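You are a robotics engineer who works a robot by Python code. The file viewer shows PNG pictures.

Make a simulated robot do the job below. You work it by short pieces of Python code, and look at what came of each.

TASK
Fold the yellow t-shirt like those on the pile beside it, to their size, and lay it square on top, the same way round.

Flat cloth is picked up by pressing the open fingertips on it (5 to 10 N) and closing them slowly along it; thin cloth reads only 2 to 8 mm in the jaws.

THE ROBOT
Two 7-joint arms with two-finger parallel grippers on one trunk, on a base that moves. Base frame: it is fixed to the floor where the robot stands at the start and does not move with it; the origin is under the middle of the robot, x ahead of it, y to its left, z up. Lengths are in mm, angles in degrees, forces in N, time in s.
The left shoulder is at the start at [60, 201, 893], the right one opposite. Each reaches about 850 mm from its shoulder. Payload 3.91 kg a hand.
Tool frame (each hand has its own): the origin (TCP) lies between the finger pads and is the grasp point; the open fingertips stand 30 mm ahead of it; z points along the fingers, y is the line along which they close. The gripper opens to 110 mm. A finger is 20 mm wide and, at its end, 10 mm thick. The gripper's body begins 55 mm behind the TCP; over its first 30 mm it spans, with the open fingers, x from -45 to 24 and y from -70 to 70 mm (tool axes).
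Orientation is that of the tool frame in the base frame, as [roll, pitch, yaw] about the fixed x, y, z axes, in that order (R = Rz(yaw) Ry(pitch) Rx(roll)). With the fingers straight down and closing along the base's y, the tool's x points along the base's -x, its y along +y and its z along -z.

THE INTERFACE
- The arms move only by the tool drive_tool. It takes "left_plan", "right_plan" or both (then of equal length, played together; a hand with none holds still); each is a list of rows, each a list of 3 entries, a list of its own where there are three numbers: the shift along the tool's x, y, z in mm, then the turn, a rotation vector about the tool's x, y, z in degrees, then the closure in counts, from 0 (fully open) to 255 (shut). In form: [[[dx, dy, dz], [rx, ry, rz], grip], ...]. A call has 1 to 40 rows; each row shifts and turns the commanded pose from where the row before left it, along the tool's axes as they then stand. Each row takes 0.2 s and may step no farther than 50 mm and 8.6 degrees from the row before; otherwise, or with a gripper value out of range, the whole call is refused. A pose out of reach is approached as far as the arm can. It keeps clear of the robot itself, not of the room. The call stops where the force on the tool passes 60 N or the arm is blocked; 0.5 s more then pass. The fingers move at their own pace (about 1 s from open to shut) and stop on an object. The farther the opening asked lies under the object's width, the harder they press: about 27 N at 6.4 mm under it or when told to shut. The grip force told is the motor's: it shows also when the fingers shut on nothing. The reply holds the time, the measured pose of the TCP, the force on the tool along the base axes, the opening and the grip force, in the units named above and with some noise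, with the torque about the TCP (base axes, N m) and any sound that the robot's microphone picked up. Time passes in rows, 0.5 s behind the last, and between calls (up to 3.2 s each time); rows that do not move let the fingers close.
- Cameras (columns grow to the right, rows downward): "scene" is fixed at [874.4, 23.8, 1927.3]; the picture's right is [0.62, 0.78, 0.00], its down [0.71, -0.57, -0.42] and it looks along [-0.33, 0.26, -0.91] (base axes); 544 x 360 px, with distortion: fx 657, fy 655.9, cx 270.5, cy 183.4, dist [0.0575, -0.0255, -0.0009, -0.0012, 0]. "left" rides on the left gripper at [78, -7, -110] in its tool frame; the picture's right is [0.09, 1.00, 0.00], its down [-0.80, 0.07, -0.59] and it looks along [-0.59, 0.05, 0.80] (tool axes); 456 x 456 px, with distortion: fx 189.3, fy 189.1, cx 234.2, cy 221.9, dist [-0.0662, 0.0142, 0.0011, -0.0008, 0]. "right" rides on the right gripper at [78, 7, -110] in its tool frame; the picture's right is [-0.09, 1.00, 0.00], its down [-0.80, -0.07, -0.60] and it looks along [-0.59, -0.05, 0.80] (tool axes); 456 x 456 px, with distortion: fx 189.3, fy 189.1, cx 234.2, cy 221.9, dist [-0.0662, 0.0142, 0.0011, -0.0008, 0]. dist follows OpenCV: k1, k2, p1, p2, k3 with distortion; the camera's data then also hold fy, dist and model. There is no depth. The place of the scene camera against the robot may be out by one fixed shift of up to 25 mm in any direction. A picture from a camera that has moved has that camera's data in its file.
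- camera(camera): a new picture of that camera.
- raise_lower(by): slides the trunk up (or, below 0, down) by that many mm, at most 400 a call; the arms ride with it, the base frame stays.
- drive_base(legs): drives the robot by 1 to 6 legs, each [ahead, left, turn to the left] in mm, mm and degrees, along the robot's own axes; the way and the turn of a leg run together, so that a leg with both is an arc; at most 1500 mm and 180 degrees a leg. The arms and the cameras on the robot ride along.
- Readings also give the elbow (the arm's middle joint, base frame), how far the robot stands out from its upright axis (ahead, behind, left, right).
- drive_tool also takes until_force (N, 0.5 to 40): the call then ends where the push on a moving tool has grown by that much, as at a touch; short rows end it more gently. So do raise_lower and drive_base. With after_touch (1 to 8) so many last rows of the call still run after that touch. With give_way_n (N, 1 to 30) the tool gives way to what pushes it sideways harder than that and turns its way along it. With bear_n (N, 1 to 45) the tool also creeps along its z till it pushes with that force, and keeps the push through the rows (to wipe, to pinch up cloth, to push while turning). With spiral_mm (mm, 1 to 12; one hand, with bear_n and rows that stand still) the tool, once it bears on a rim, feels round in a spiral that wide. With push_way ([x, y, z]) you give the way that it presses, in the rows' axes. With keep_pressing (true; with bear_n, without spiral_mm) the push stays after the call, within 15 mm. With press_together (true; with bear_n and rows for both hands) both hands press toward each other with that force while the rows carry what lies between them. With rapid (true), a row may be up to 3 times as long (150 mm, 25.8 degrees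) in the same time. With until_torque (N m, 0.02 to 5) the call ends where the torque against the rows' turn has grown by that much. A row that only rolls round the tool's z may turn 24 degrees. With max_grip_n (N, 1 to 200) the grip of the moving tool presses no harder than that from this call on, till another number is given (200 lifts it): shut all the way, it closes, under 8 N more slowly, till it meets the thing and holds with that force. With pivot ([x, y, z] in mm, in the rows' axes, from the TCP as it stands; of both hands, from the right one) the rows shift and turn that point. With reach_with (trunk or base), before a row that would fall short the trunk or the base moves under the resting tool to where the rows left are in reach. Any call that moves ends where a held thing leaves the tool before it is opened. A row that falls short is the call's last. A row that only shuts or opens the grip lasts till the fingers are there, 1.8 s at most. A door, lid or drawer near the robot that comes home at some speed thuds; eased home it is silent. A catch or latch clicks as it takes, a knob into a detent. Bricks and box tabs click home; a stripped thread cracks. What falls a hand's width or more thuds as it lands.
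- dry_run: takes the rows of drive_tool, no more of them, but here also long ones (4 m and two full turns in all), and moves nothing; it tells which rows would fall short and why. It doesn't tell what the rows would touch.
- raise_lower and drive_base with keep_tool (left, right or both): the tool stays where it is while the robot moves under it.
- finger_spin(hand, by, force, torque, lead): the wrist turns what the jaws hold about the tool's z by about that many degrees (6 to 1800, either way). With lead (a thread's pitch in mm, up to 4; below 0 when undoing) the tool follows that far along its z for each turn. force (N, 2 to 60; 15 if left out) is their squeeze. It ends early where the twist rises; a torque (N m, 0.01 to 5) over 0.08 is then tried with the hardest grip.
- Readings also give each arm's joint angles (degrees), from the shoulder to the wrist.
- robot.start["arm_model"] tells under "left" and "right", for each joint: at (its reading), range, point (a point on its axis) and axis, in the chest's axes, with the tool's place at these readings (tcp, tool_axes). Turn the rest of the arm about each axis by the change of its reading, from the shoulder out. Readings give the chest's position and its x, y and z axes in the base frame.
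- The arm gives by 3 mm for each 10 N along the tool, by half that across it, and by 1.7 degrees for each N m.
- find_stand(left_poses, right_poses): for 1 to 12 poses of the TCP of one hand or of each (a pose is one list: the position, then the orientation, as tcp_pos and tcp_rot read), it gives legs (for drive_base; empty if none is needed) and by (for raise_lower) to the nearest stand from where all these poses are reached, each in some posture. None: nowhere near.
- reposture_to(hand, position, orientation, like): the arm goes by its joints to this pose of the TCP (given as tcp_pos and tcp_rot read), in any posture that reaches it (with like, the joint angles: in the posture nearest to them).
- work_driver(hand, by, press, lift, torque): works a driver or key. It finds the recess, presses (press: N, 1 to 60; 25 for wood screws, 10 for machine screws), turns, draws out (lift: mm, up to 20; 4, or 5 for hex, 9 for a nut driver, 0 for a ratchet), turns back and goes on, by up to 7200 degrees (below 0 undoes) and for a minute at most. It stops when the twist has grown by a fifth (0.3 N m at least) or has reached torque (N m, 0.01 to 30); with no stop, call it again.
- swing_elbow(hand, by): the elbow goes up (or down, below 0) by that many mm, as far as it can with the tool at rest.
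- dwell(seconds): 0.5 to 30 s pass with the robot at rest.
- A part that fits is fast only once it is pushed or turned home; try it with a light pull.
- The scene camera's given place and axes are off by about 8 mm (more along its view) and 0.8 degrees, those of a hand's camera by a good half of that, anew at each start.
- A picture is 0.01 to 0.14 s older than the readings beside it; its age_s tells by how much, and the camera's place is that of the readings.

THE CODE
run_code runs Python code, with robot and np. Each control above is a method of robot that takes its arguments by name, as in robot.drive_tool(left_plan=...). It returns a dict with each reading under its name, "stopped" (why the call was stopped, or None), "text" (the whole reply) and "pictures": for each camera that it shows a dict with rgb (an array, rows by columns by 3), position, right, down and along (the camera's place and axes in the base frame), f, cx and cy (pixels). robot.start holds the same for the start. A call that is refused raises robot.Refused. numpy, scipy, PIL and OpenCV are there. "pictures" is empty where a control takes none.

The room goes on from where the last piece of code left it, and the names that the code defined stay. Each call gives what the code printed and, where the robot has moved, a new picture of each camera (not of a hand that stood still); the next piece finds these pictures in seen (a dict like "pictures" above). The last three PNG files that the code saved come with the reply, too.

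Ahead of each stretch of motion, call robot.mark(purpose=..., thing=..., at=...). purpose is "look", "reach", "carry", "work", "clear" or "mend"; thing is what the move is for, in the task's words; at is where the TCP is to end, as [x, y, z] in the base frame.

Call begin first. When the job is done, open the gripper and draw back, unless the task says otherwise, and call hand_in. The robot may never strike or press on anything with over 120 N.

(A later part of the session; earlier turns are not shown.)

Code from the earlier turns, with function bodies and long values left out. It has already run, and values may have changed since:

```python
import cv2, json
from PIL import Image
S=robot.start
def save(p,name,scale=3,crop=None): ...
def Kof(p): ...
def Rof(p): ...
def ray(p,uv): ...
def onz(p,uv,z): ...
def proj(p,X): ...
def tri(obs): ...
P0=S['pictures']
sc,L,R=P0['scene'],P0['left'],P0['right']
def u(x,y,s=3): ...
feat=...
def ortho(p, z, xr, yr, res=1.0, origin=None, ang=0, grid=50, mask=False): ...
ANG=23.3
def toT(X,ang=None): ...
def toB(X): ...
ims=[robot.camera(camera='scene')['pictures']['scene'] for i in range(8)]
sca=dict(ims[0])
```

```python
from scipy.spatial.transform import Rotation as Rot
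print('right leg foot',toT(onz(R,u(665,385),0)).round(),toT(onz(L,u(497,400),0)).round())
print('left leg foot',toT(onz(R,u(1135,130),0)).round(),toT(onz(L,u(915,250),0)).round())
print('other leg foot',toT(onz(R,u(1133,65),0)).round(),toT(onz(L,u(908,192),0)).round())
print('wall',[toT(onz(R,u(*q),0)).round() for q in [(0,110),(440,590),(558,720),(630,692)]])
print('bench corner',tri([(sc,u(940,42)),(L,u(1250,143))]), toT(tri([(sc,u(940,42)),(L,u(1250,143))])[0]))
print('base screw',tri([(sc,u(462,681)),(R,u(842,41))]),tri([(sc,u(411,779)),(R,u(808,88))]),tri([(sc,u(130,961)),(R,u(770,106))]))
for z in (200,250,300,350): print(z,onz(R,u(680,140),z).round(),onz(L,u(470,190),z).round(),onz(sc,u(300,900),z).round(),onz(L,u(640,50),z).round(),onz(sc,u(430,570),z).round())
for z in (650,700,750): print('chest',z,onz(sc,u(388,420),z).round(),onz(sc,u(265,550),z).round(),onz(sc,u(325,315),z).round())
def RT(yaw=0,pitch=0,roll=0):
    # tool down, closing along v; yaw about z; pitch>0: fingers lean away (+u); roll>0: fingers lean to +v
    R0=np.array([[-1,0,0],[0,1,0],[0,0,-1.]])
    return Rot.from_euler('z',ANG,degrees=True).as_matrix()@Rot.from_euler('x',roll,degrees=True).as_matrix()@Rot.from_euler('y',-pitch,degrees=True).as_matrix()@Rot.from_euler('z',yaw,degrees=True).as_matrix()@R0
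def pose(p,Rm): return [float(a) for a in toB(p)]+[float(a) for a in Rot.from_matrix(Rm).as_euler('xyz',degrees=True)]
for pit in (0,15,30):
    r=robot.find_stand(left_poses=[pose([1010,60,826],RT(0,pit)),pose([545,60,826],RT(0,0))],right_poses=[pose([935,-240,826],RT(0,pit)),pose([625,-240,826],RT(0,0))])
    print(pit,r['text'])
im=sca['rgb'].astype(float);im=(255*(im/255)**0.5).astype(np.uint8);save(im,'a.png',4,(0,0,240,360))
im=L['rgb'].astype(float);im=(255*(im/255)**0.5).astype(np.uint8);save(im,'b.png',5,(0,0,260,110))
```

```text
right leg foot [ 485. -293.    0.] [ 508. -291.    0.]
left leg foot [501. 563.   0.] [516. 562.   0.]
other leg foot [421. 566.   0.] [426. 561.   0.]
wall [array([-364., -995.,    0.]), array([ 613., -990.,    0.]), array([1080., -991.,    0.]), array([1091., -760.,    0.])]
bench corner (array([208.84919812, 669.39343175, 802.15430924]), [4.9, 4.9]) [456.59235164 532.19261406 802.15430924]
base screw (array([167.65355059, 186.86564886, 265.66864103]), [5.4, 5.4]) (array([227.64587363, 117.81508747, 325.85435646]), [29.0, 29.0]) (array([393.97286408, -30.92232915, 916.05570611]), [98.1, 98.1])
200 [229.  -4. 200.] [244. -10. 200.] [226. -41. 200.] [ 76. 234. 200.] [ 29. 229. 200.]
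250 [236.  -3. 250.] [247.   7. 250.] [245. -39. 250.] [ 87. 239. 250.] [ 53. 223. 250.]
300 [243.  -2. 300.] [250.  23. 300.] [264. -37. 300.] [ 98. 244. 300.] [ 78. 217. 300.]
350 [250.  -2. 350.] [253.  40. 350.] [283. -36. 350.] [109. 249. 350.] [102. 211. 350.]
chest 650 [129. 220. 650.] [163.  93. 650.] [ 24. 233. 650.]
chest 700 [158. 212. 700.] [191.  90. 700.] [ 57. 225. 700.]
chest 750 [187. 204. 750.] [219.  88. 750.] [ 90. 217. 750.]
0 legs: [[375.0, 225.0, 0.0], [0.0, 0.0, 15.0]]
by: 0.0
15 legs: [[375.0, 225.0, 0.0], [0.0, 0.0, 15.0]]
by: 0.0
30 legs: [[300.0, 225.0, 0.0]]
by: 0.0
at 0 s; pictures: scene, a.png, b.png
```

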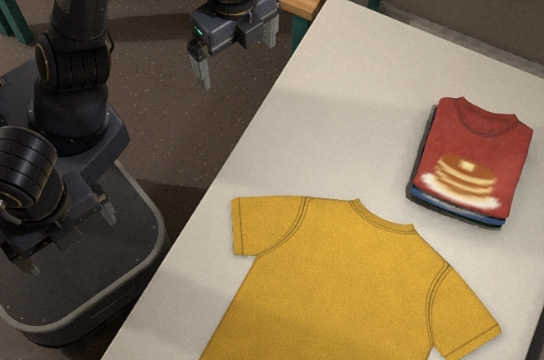

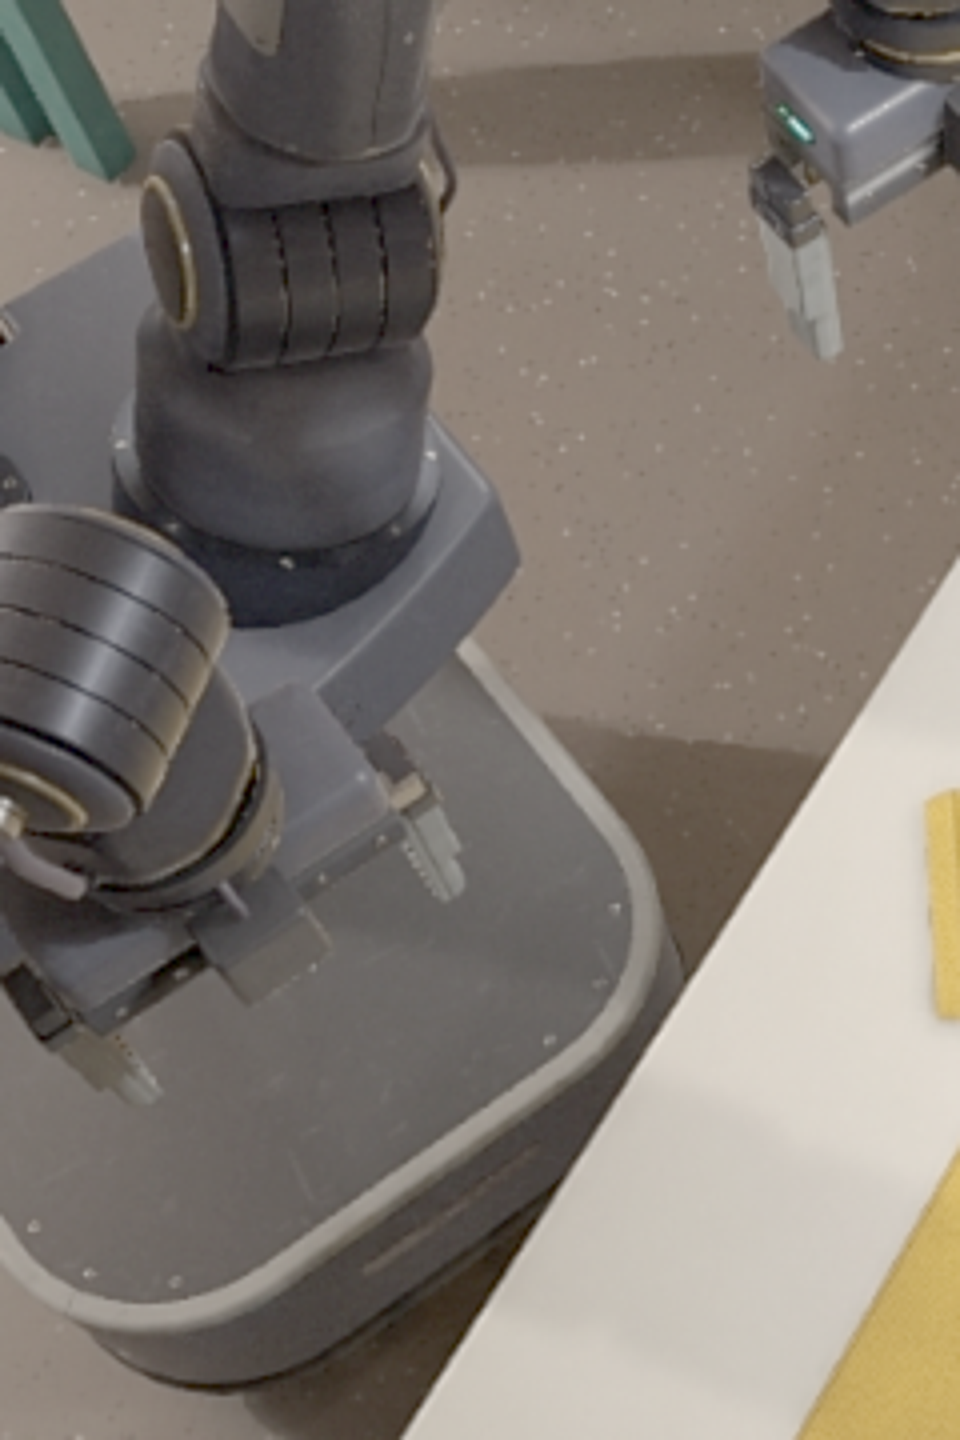

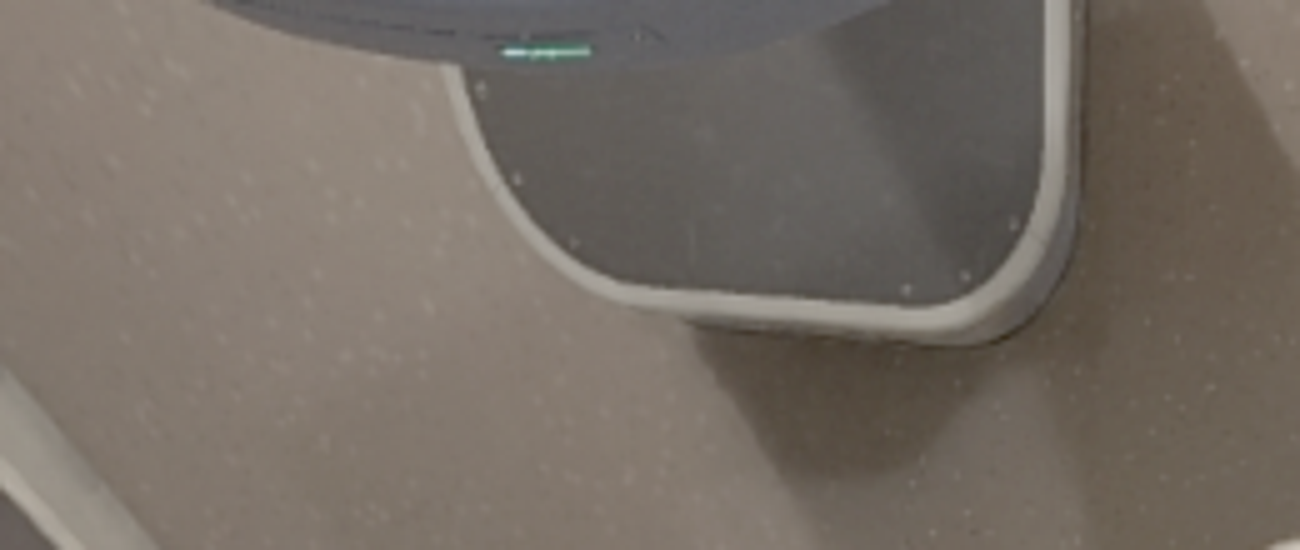

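```python
LOG={}
def show(r):
    for h in ('left','right'):
        if h+'_tcp_pos' in r:
            print(h,'T',toT(r[h+'_tcp_pos']).round(1),'rot',r[h+'_tcp_rot'],'F',r[h+'_contact_force'],'w',r[h+'_grip_width'],'g',r[h+'_grasp_force'],'q',r[h+'_joint angles'])
    print('stopped',r['stopped'],'t',r['time_s'],'base',r.get('robot x, y, heading'),'chest',r.get('chest position'),'trunk',r.get('trunk travel left (down, up)'))
tgt=toB([235,10,0]);print(tgt)
robot.mark(purpose='reach',thing='yellow t-shirt',at=[float(a) for a in toB([682,15,1070])])
x0,y0,_=S['robot x, y, heading']
st=robot.drive_base(legs=[[float(tgt[0]-x0),float(tgt[1]-y0),ANG]])
print(st['text']);show(st)
```

```text
[211.87944459 102.13765692   0.        ]
time_s: 1.8
left_tcp_pos: [407.7, 606.3, 1138.7]
left_tcp_rot: [-179.9, 0.0, -157.0]
left_contact_force: [-0.5, -0.1, 0.2]
left_wrist_torque: [0.01, -0.07, -0.01]
left_grip_width: 110.0
left_grasp_force: 0.1
left_joint angles: [-12.1, 7.3, -10.2, 56.5, -20.8, 115.3, -7.3]
left_elbow: [163.0, 463.0, 1211.0]
right_tcp_pos: [596.1, 319.9, 1070.6]
right_tcp_rot: [-179.9, 0.0, -156.9]
right_contact_force: [0.1, -0.2, 0.1]
right_wrist_torque: [0.02, 0.02, 0.01]
right_grip_width: 110.0
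right_grasp_force: 0.0
right_joint angles: [-42.8, 34.5, -4.7, 53.6, -13.4, 104.4, 36.7]
right_elbow: [443.0, 58.0, 1199.0]
trunk travel left (down, up): [-337.0, 253.0]
robot x, y, heading: [193.4, 141.1, 23.3]
stands out: [500.0, 290.0, 410.0, 300.0]
chest position: [190.9, 140.3, 892.4]
chest axes: [[0.9197, 0.3926, -0.0011], [-0.3926, 0.9197, -0.0004], [0.0008, 0.0008, 1.0]]
left T [ 614.3  395.6 1138.7] rot [-179.9, 0.0, -157.0] F [-0.5, -0.1, 0.2] w 110.0 g 0.1 q [-12.1, 7.3, -10.2, 56.5, -20.8, 115.3, -7.3]
right T [ 674.    58.  1070.6] rot [-179.9, 0.0, -156.9] F [0.1, -0.2, 0.1] w 110.0 g 0.0 q [-42.8, 34.5, -4.7, 53.6, -13.4, 104.4, 36.7]
stopped None t 1.8 base [193.4, 141.1, 23.3] chest [190.9, 140.3, 892.4] trunk [-337.0, 253.0]
at 2 s; pictures: scene, right, left
```

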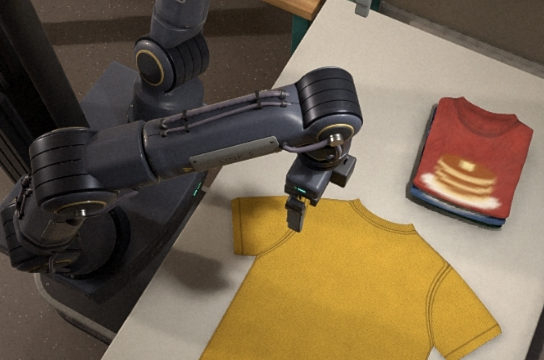

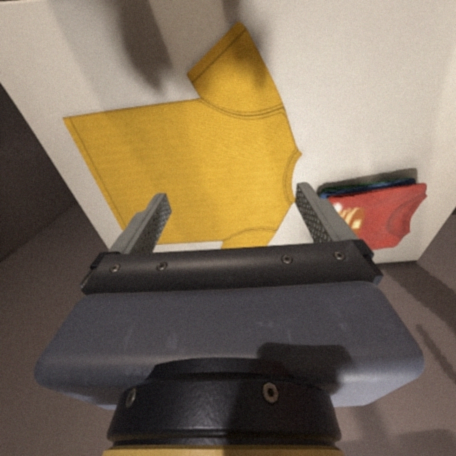

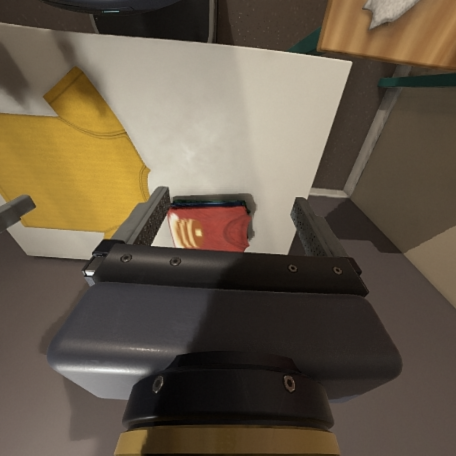

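```python
def avg(cam,n=6):
    ims=[robot.camera(camera=cam)['pictures'][cam] for i in range(n)]
    p=dict(ims[0]);p['rgb']=np.mean([i['rgb'] for i in ims],0).astype(np.uint8)
    for k in ('position','right','down','along'): p[k]=np.mean([i[k] for i in ims],0)
    return p
L1,R1,sc1=avg('left'),avg('right'),avg('scene')
Image.fromarray(ortho(R1,796,(400,1150),(-350,700),0.7,ang=ANG)).save('a.png')
Image.fromarray(ortho(L1,796,(400,1150),(-350,700),0.7,ang=ANG)).save('b.png')
a=np.hstack([ortho(p,850,(720,1020),(200,500),0.5,ang=ANG,grid=20) for p in (sca,L1,R1)])
Image.fromarray(a).save('c.png')
```

```text
at 2 s; pictures: a.png, b.png, c.png
```

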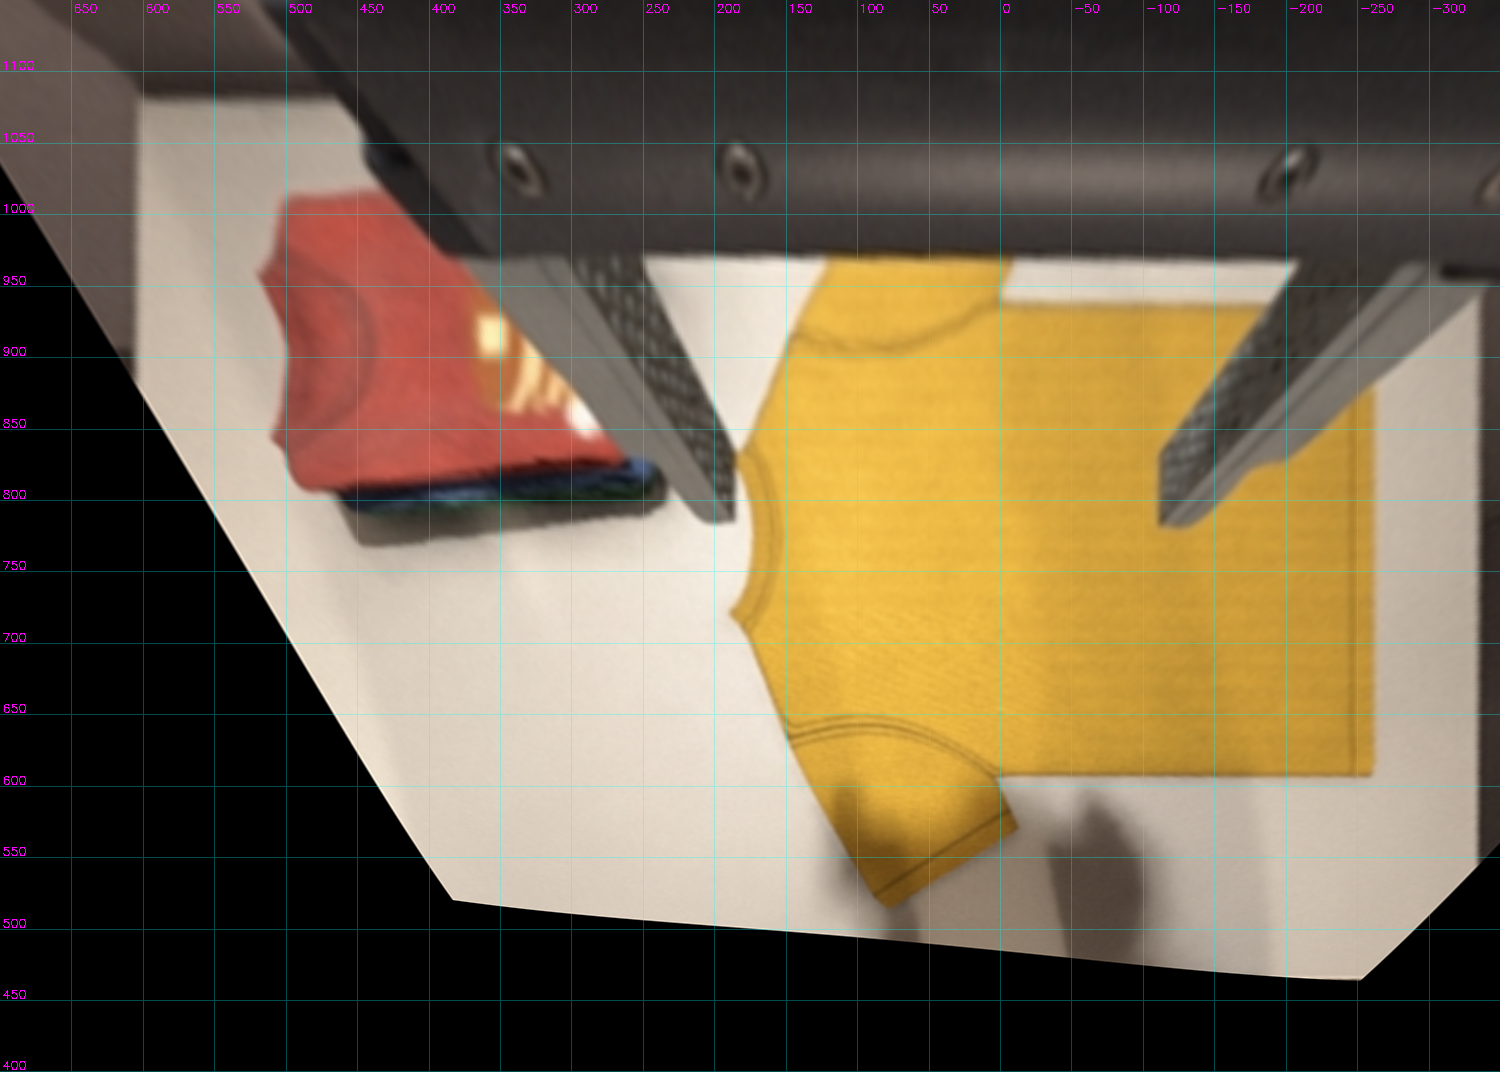

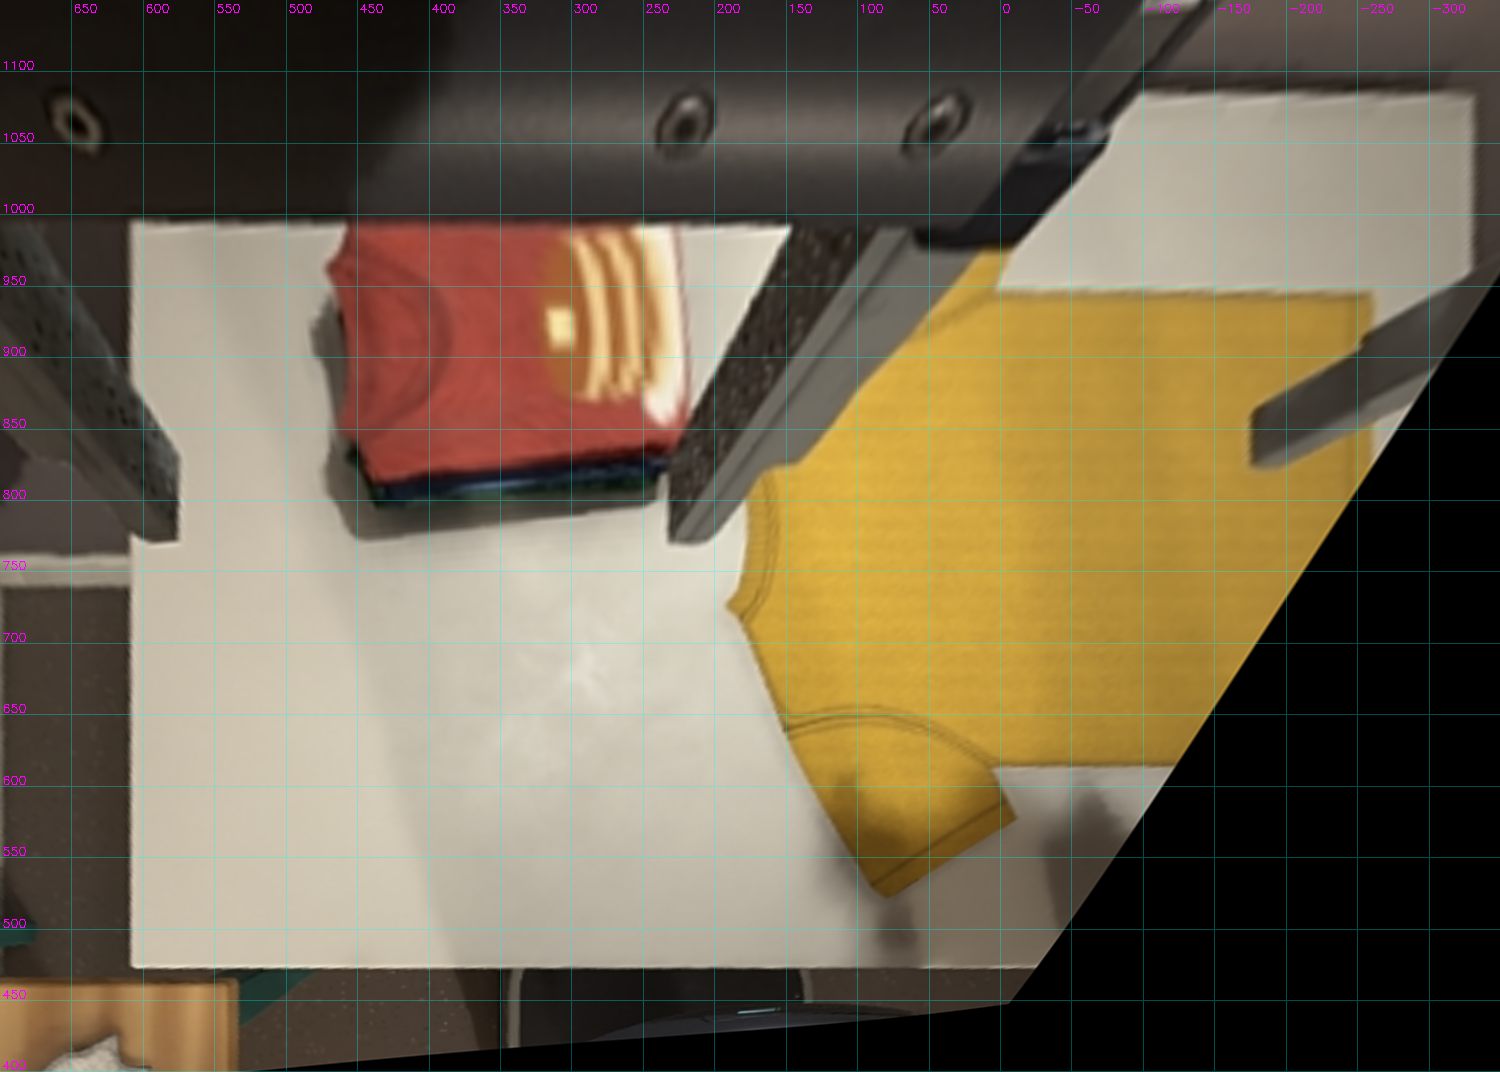

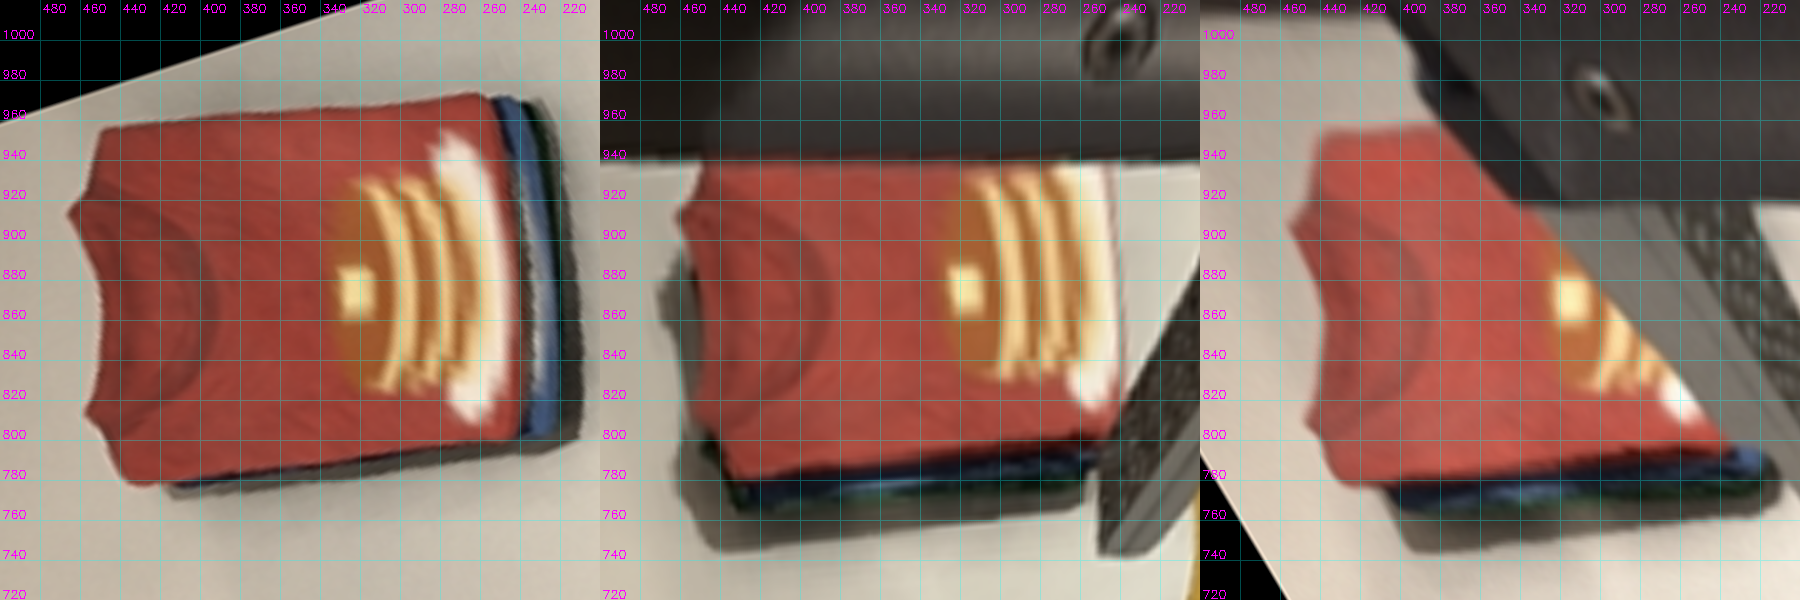

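```python
from scipy.interpolate import PchipInterpolator
from scipy.spatial.transform import Slerp
def cur(h,s=None):
    s=st if s is None else s
    return np.array(s[h+'_tcp_pos'],float),Rot.from_euler('xyz',s[h+'_tcp_rot'],degrees=True).as_matrix()
def cnt(w): return int(round(np.clip(255*(1-w/110.),0,255)))
def rows_from(h,poses,start=None):
    # poses: list of (p_T, R_base, width)
    p,Rm=cur(h) if start is None else start;out=[]
    for q,Rq,w in poses:
        qb=toB(q);d=Rm.T@(qb-p);r=Rot.from_matrix(Rm.T@Rq).as_rotvec(degrees=True)
        out.append([[float(a) for a in d],[float(a) for a in r],cnt(w)]);p,Rm=qb,Rq
    return out
def ease(t): return t*t*(3-2*t)*0.6+0.4*t
def path(keys,n,ts=None,es=True):
    # keys: rows [u,v,z,yaw,pitch,roll,width]; smooth curve through them, n rows
    k=np.array(keys,float)
    if ts is None:
        d=np.maximum(np.linalg.norm(np.diff(k[:,:3],axis=0),axis=1),np.abs(np.diff(k[:,3:6],axis=0)).max(1)*4)+1e-3
        ts=np.r_[0,np.cumsum(d)]
    ts=np.array(ts,float);ts/=ts[-1];f=PchipInterpolator(ts,k)
    t=np.arange(1,n+1)/n
    return f(ease(t) if es else t)
def P(a): return [(np.array(k[:3]),RT(*k[3:6]),k[6]) for k in a]
def mx(rows): return round(max(np.linalg.norm(r[0]) for r in rows),1),round(max(np.linalg.norm(r[1]) for r in rows),1)
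KEY={}
def here(h): 
    return np.r_[toT(st[h+'_tcp_pos']),KEY[h][3:]]
def go(l=None,r=None,dry=False,**kw):
    global st
    a={}
    if l is not None: a['left_plan']=rows_from('left',P(l))
    if r is not None: a['right_plan']=rows_from('right',P(r))
    print('max step',{k:mx(v) for k,v in a.items()})
    if dry:
        d=robot.dry_run(**a);print(d['text']);return d
    st=robot.drive_tool(**a,**kw)
    if l is not None: KEY['left']=np.array(l[-1],float)
    if r is not None: KEY['right']=np.array(r[-1],float)
    show(st)
    ex=[x for x in st['text'].split('\n') if not any(x.startswith(k) for k in ('left_','right_','time_s','trunk','robot x','stands','chest'))]
    if ex: print(ex)
    return st
KEY['left']=np.array([0,0,0,0,0,0,110.]);KEY['right']=np.array([0,0,0,0,0,0,110.])
lp=path([here('left'),[560,130,985,-70,0,0,55],[550,70,885,-90,0,0,40]],15)
rp=path([here('right'),[645,-195,950,70,0,0,55],[634,-245,885,90,0,0,36]],15)
go(lp,rp,dry=True)
# and on through the fold
l2=np.vstack([lp,path([lp[-1],[550,70,826,-90,0,0,40],[690,70,945,-90,0,0,0],[850,70,835,-90,-15,0,0]],20)])
r2=np.vstack([rp,path([rp[-1],[634,-245,826,90,0,0,40],[690,-245,870,90,0,0,0],[780,-245,835,90,-15,0,0]],20)])
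go(l2,r2,dry=True)
```

```text
max step {'left_plan': (np.float64(36.5), np.float64(8.0)), 'right_plan': (np.float64(31.2), np.float64(7.8))}
every row is in reach
max step {'left_plan': (np.float64(37.6), np.float64(8.0)), 'right_plan': (np.float64(31.2), np.float64(7.8))}
left hand would fall short: row 35 (row 35: joint 4, 6 at its end (1 is at the shoulder); short by 5.0 mm and 1.0 degrees; the last pose is in reach with the trunk moved by 50.0 mm; with reach_with the robot looks for a place from which the rows are in reach)
at 2 s; pictures: scene
```

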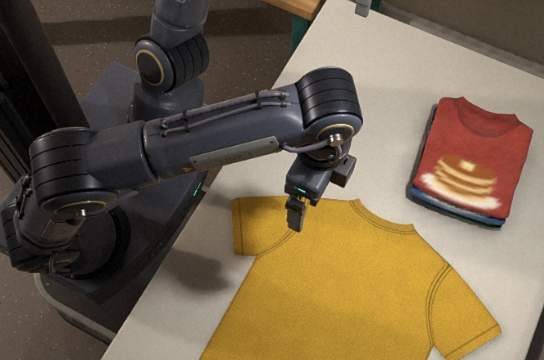

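```python
robot.mark(purpose='reach',thing='near sleeve and hem corner of the yellow t-shirt',at=[float(a) for a in toB([550,70,885])])
go(lp,rp)
L2,R2,sc2=avg('left'),avg('right'),avg('scene')
save(L2,'a.png',3);save(R2,'b.png',3);save(sc2,'c.png',3)
```

```text
max step {'left_plan': (np.float64(36.5), np.float64(8.0)), 'right_plan': (np.float64(31.2), np.float64(7.8))}
left T [550.4  70.  884.9] rot [-179.9, -0.1, 113.3] F [-0.1, 0.3, 0.4] w 40.0 g 0.0 q [-31.8, 19.5, 13.2, 109.8, -20.1, 67.1, -34.4]
right T [ 633.5 -244.5  885.1] rot [180.0, 0.0, -66.7] F [0.0, 0.0, 0.0] w 36.1 g 0.1 q [-2.9, 9.3, -7.1, 102.4, -20.4, 68.1, -86.7]
stopped None t 6.2 base [193.4, 141.1, 23.3] chest [191.3, 139.6, 892.4] trunk [-337.0, 253.0]
["left joints allow a turn about the tool's z of: [180.0, -220.0]", "right joints allow a turn about the tool's z of: [260.0, -90.0]"]
at 6 s; pictures: scene, right, left, a.png, b.png, c.png
```

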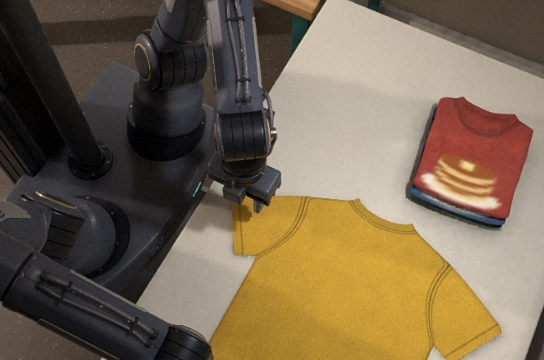

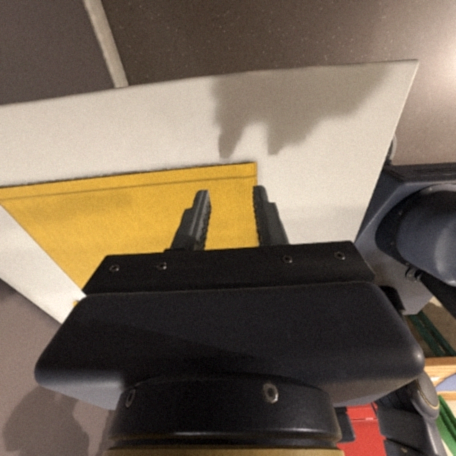

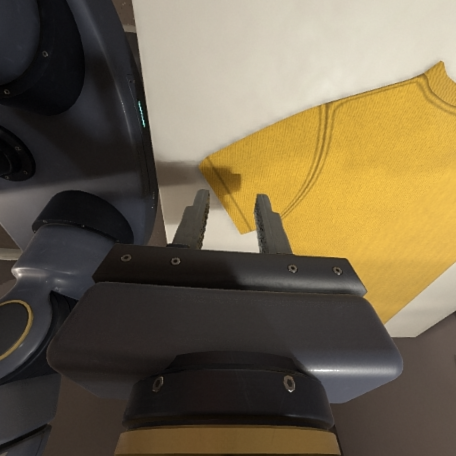

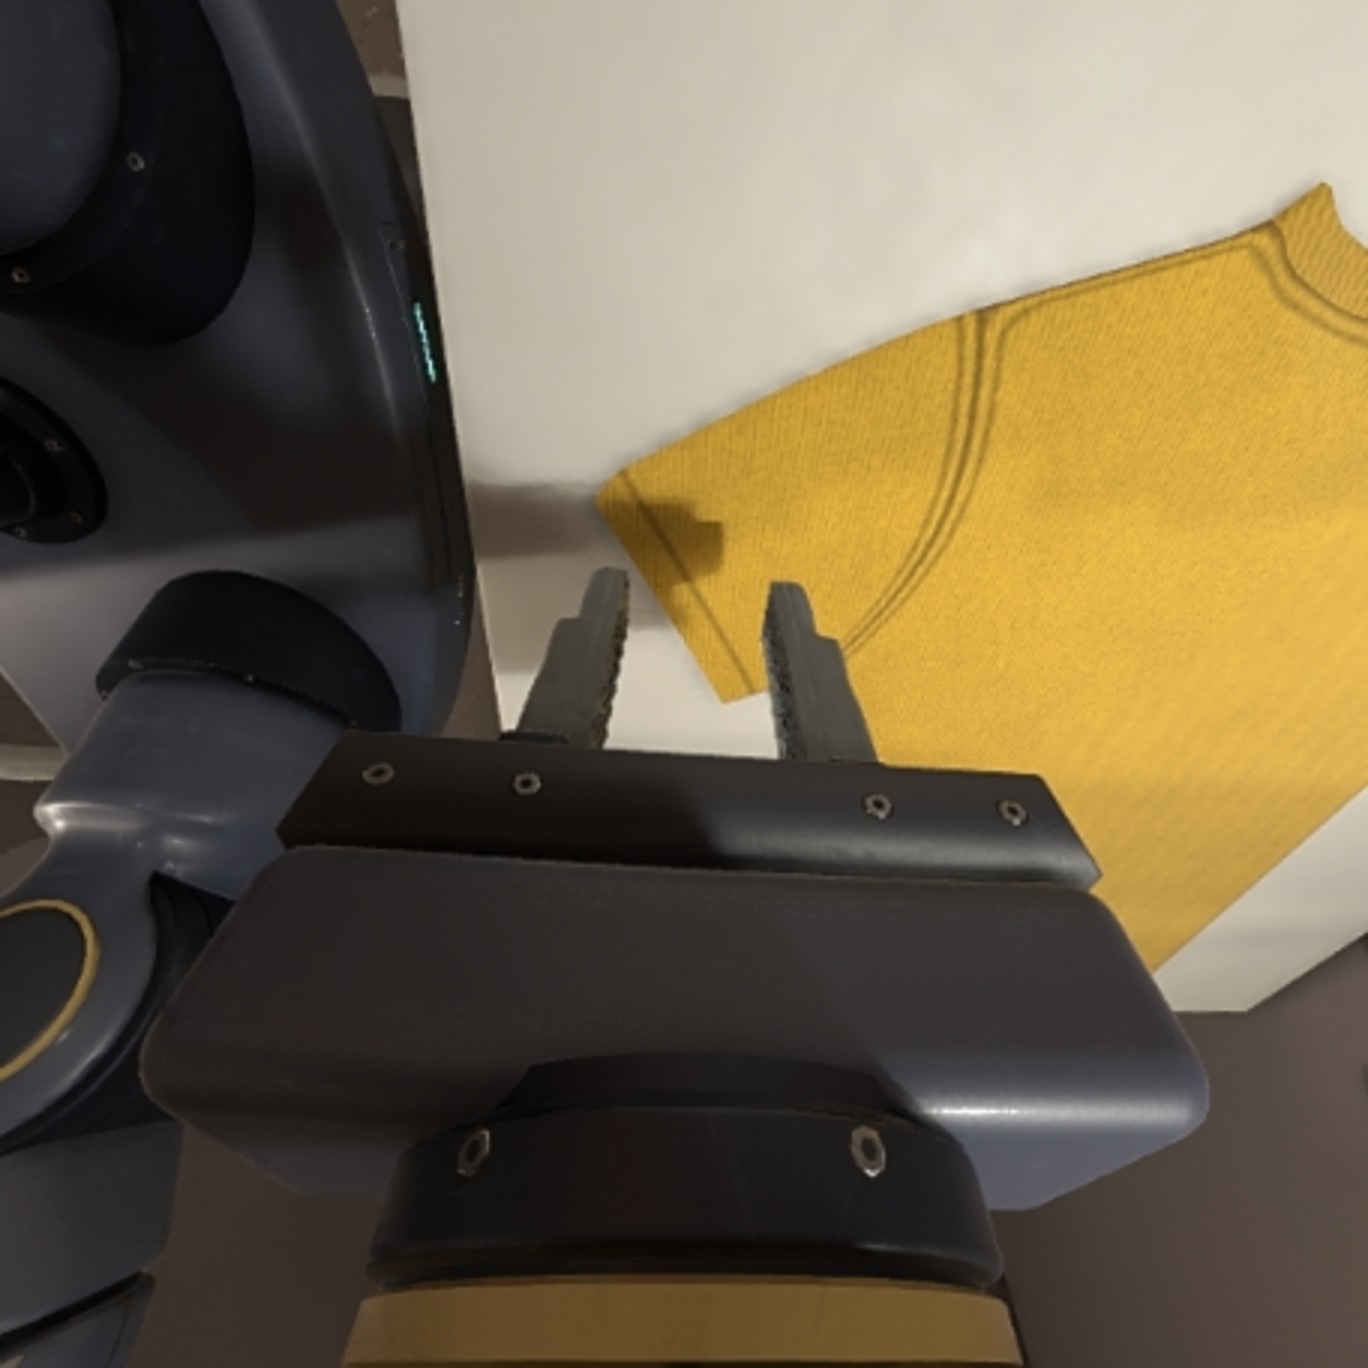

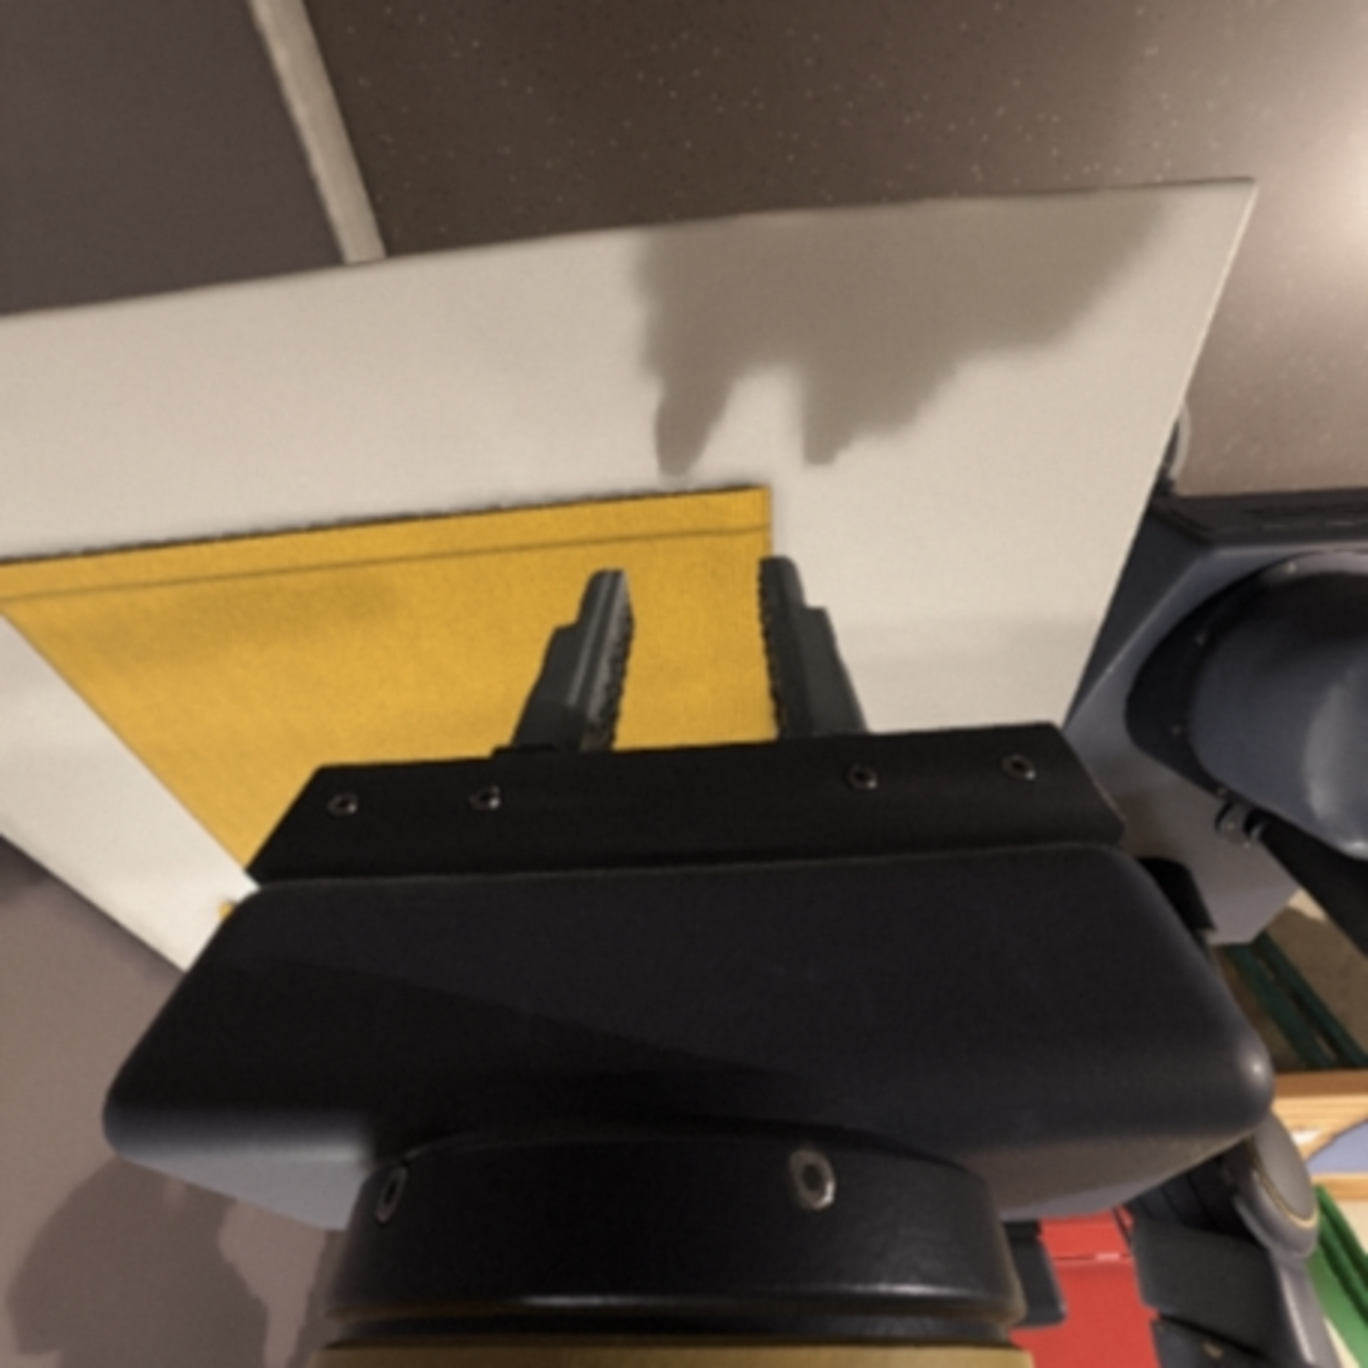

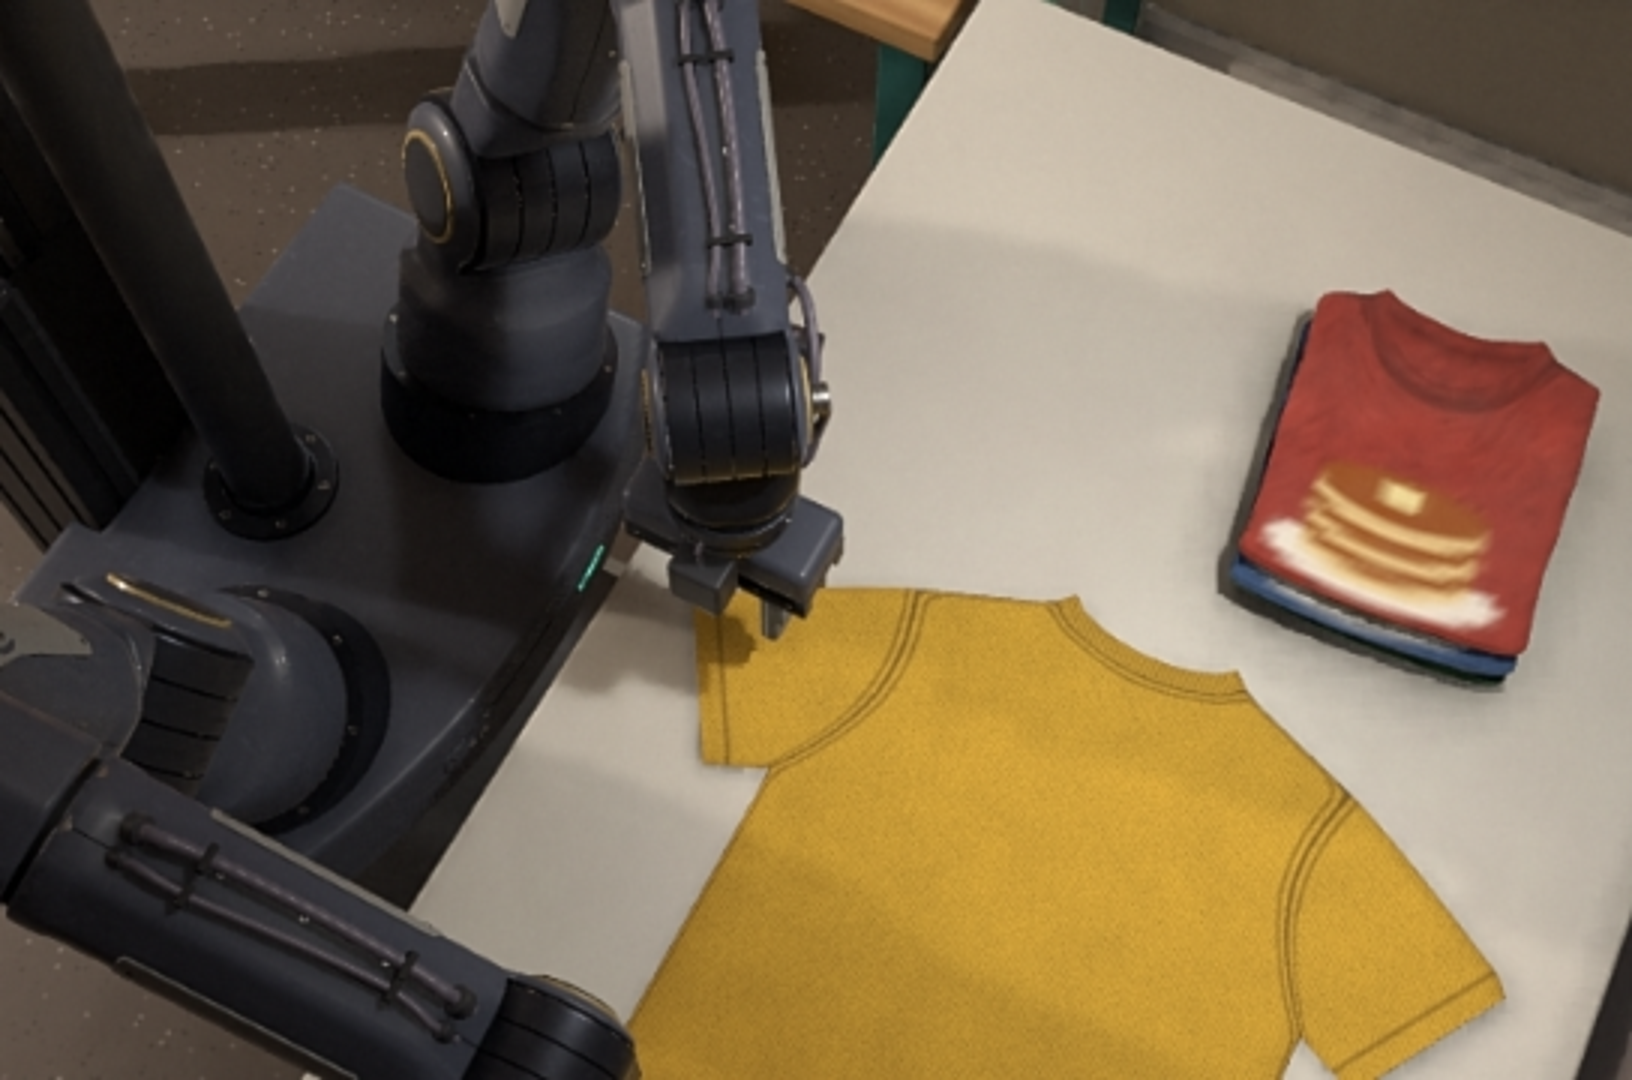

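```python
from scipy.optimize import least_squares
from scipy.spatial import cKDTree
from scipy import ndimage as ndi
def contour(p):
    im=p['rgb'].astype(np.float32);r,g,b=im[...,0],im[...,1],im[...,2]
    yl=(r-b)/(r+b+1);white=(yl<0.22)&(g>125)
    yel=(yl>0.45)&(g>0.62*r)&(g<0.9*r)&(r>110)
    lab,n=ndi.label(ndi.binary_opening(yel));sz=ndi.sum(yel,lab,range(1,n+1));m=np.isin(lab,1+np.where(sz>800)[0])
    big=cv2.resize(b,None,fx=4,fy=4,interpolation=cv2.INTER_CUBIC)
    cs,_=cv2.findContours(ndi.binary_fill_holes(m).astype(np.uint8),cv2.RETR_EXTERNAL,cv2.CHAIN_APPROX_NONE)
    out=[]
    for c in cs:
        c=c[:,0].astype(float);cs_=ndi.gaussian_filter1d(c,2,axis=0,mode='wrap');t=np.gradient(cs_,axis=0);t/=np.linalg.norm(t,axis=1,keepdims=True)+1e-9
        nn=np.c_[-t[:,1],t[:,0]]
        for q,n_ in zip(cs_,nn):
            s=np.linspace(-4,5,37);xy=q+s[:,None]*n_
            if xy.min()<1 or xy[:,0].max()>im.shape[1]-2 or xy[:,1].max()>im.shape[0]-2: continue
            if not(white[int(round(xy[-1,1])),int(round(xy[-1,0]))] and m[int(round(xy[0,1])),int(round(xy[0,0]))]): continue
            v=ndi.map_coordinates(r-b,[xy[:,1],xy[:,0]],order=1);mid=(v[:5].mean()+v[-5:].mean())/2
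            i=np.where((v[:-1]>=mid)&(v[1:]<mid))[0]
            if len(i): i=i[-1];out.append(xy[i]+(xy[i+1]-xy[i])*(v[i]-mid)/(v[i]-v[i+1]))
    return np.array(out)
def fixcam(p,c):
    q=dict(p);Rm=Rof(p);q['position']=np.array(p['position'])+Rm.T@c[:3]
    Rn=Rot.from_rotvec(c[3:],degrees=True).as_matrix()@Rm;q['right'],q['down'],q['along']=Rn;return q
def plane_pts(p,xn,z):
    d=np.c_[xn,np.ones(len(xn))]@Rof(p);o=np.array(p['position']);return toT(o+d*((z-o[2])/d[:,2])[:,None])[:,:2]
def norm_pts(p,uv): return cv2.undistortPointsIter(np.array(uv,float)[:,None],Kof(p),np.array(p['dist'],float),None,None,(3,50,1e-9))[:,0]
views=[(0,sca),(1,L),(1,L1),(1,L2),(2,R),(2,R1),(2,R2)]
XN=[norm_pts(p,contour(p)) for _,p in views];print([len(x) for x in XN])
x=np.r_[np.zeros(18),796.]
sig=np.r_[[12,12,12,.6,.6,.6],[3,3,3,.35,.35,.35],[3,3,3,.35,.35,.35]]
def allpts(x): return [plane_pts(fixcam(p,x[6*c:6*c+6]),xn,x[18]) for (c,p),xn in zip(views,XN)]
for it in range(6):
    A=allpts(x);pairs=[]
    for i in range(len(A)):
        for j in range(len(A)):
            if i==j: continue
            tr=cKDTree(A[j]);d,k=tr.query(A[i],k=6);ok=(d[:,0]<(10 if it<2 else 4))&(d[:,-1]<14)
            Q=A[j][k[ok]];Q=Q-Q.mean(1,keepdims=True)
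            if ok.sum()<5: continue
            n_=np.linalg.svd(Q)[2][:,1];pairs.append((i,j,np.where(ok)[0],k[ok,:2],n_))
    def res(x):
        A=allpts(x);return np.concatenate([((A[i][a]-A[j][b].mean(1))*n_).sum(1)/6 for i,j,a,b,n_ in pairs]+[x[:18]/sig])
    s_=least_squares(res,x,loss='soft_l1',f_scale=1.0);x=s_.x
print(x.round(2),'rms',np.sqrt(np.mean(res(x)[:-18]**2))*6)
CAL={'scene':x[:6],'left':x[6:12],'right':x[12:18]};ZS=x[18]
import matplotlib;matplotlib.use('Agg');import matplotlib.pyplot as plt
plt.figure(figsize=(13,13))
for a in allpts(x): plt.plot(a[:,1],a[:,0],'.',ms=2)
plt.gca().invert_xaxis();plt.axis('equal');plt.xticks(range(-280,220,20),rotation=90);plt.yticks(range(500,1060,20));plt.grid();plt.tight_layout();plt.savefig('a.png')
A=np.vstack(allpts(x))
for nm,sel,ax in (('near side',(A[:,0]<630)&(A[:,1]<-30)&(A[:,1]>-250),0),('far side',(A[:,0]>920)&(A[:,1]<-30)&(A[:,1]>-250),0),('hem',(A[:,1]<-250)&(A[:,0]>625)&(A[:,0]<930),1)):
    print(nm,np.median(A[sel,ax]).round(1),np.polyfit(A[sel,1-ax],A[sel,ax],1).round(4))
```

```text
[522, 167, 250, 317, 196, 515, 342]
[-8.2300e+00  1.0010e+01  2.5430e+01 -5.7000e-01 -3.2000e-01 -6.0000e-02
  2.4100e+00 -4.5000e+00 -6.1600e+00 -2.2000e-01 -7.0000e-02  9.0000e-02
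  1.7700e+00 -3.3400e+00 -2.3200e+00  2.8000e-01 -3.2000e-01  1.5000e-01
  7.9696e+02] rms 0.6064594981216707
Traceback (most recent call last):
  File "code10", line 49, in <module>
    import matplotlib;matplotlib.use('Agg');import matplotlib.pyplot as plt
    ^^^^^^^^^^^^^^^^^
ModuleNotFoundError: No module named 'matplotlib'
at 6 s; pictures: none, as the robot has not moved
```

```python
def tips(s,h):
    p,Rm=cur(h,s);w=s[h+'_grip_width']/2
    return [np.array([p+Rm@np.array([a,sg*b,30]) for a,b in ((10,w),(10,w+10),(-10,w+10),(-10,w))]) for sg in (1,-1)]
def drawtips(p,s,hs,c,crop,k=8):
    im=cv2.resize(np.ascontiguousarray(p['rgb'][crop[1]:crop[3],crop[0]:crop[2]]),None,fx=k,fy=k,interpolation=cv2.INTER_CUBIC)
    for pp,col in ((p,(255,0,0)),(fixcam(p,c),(0,255,255))):
        for h in hs:
            for t in tips(s,h):
                q=((proj(pp,t)-crop[:2]+.5)*k-.5).round().astype(np.int32);cv2.polylines(im,[q],True,col,1)
    return im
st2=st
a=np.vstack([drawtips(L,S,['left'],CAL['left'],(140,170,320,215)),drawtips(L2,st,['left'],CAL['left'],(140,170,320,215)),drawtips(R,S,['right'],CAL['right'],(140,170,320,215)),drawtips(R2,st,['right'],CAL['right'],(140,170,320,215))])
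Image.fromarray(a).save('a.png')
Image.fromarray(drawtips(sca,S,['left','right'],CAL['scene'],(0,20,300,300),5)).save('b.png')
Image.fromarray(drawtips(sc2,st,['left'],CAL['scene'],(220,170,300,230),10)).save('c.png')
```

```text
at 6 s; pictures: a.png, b.png, c.png
```

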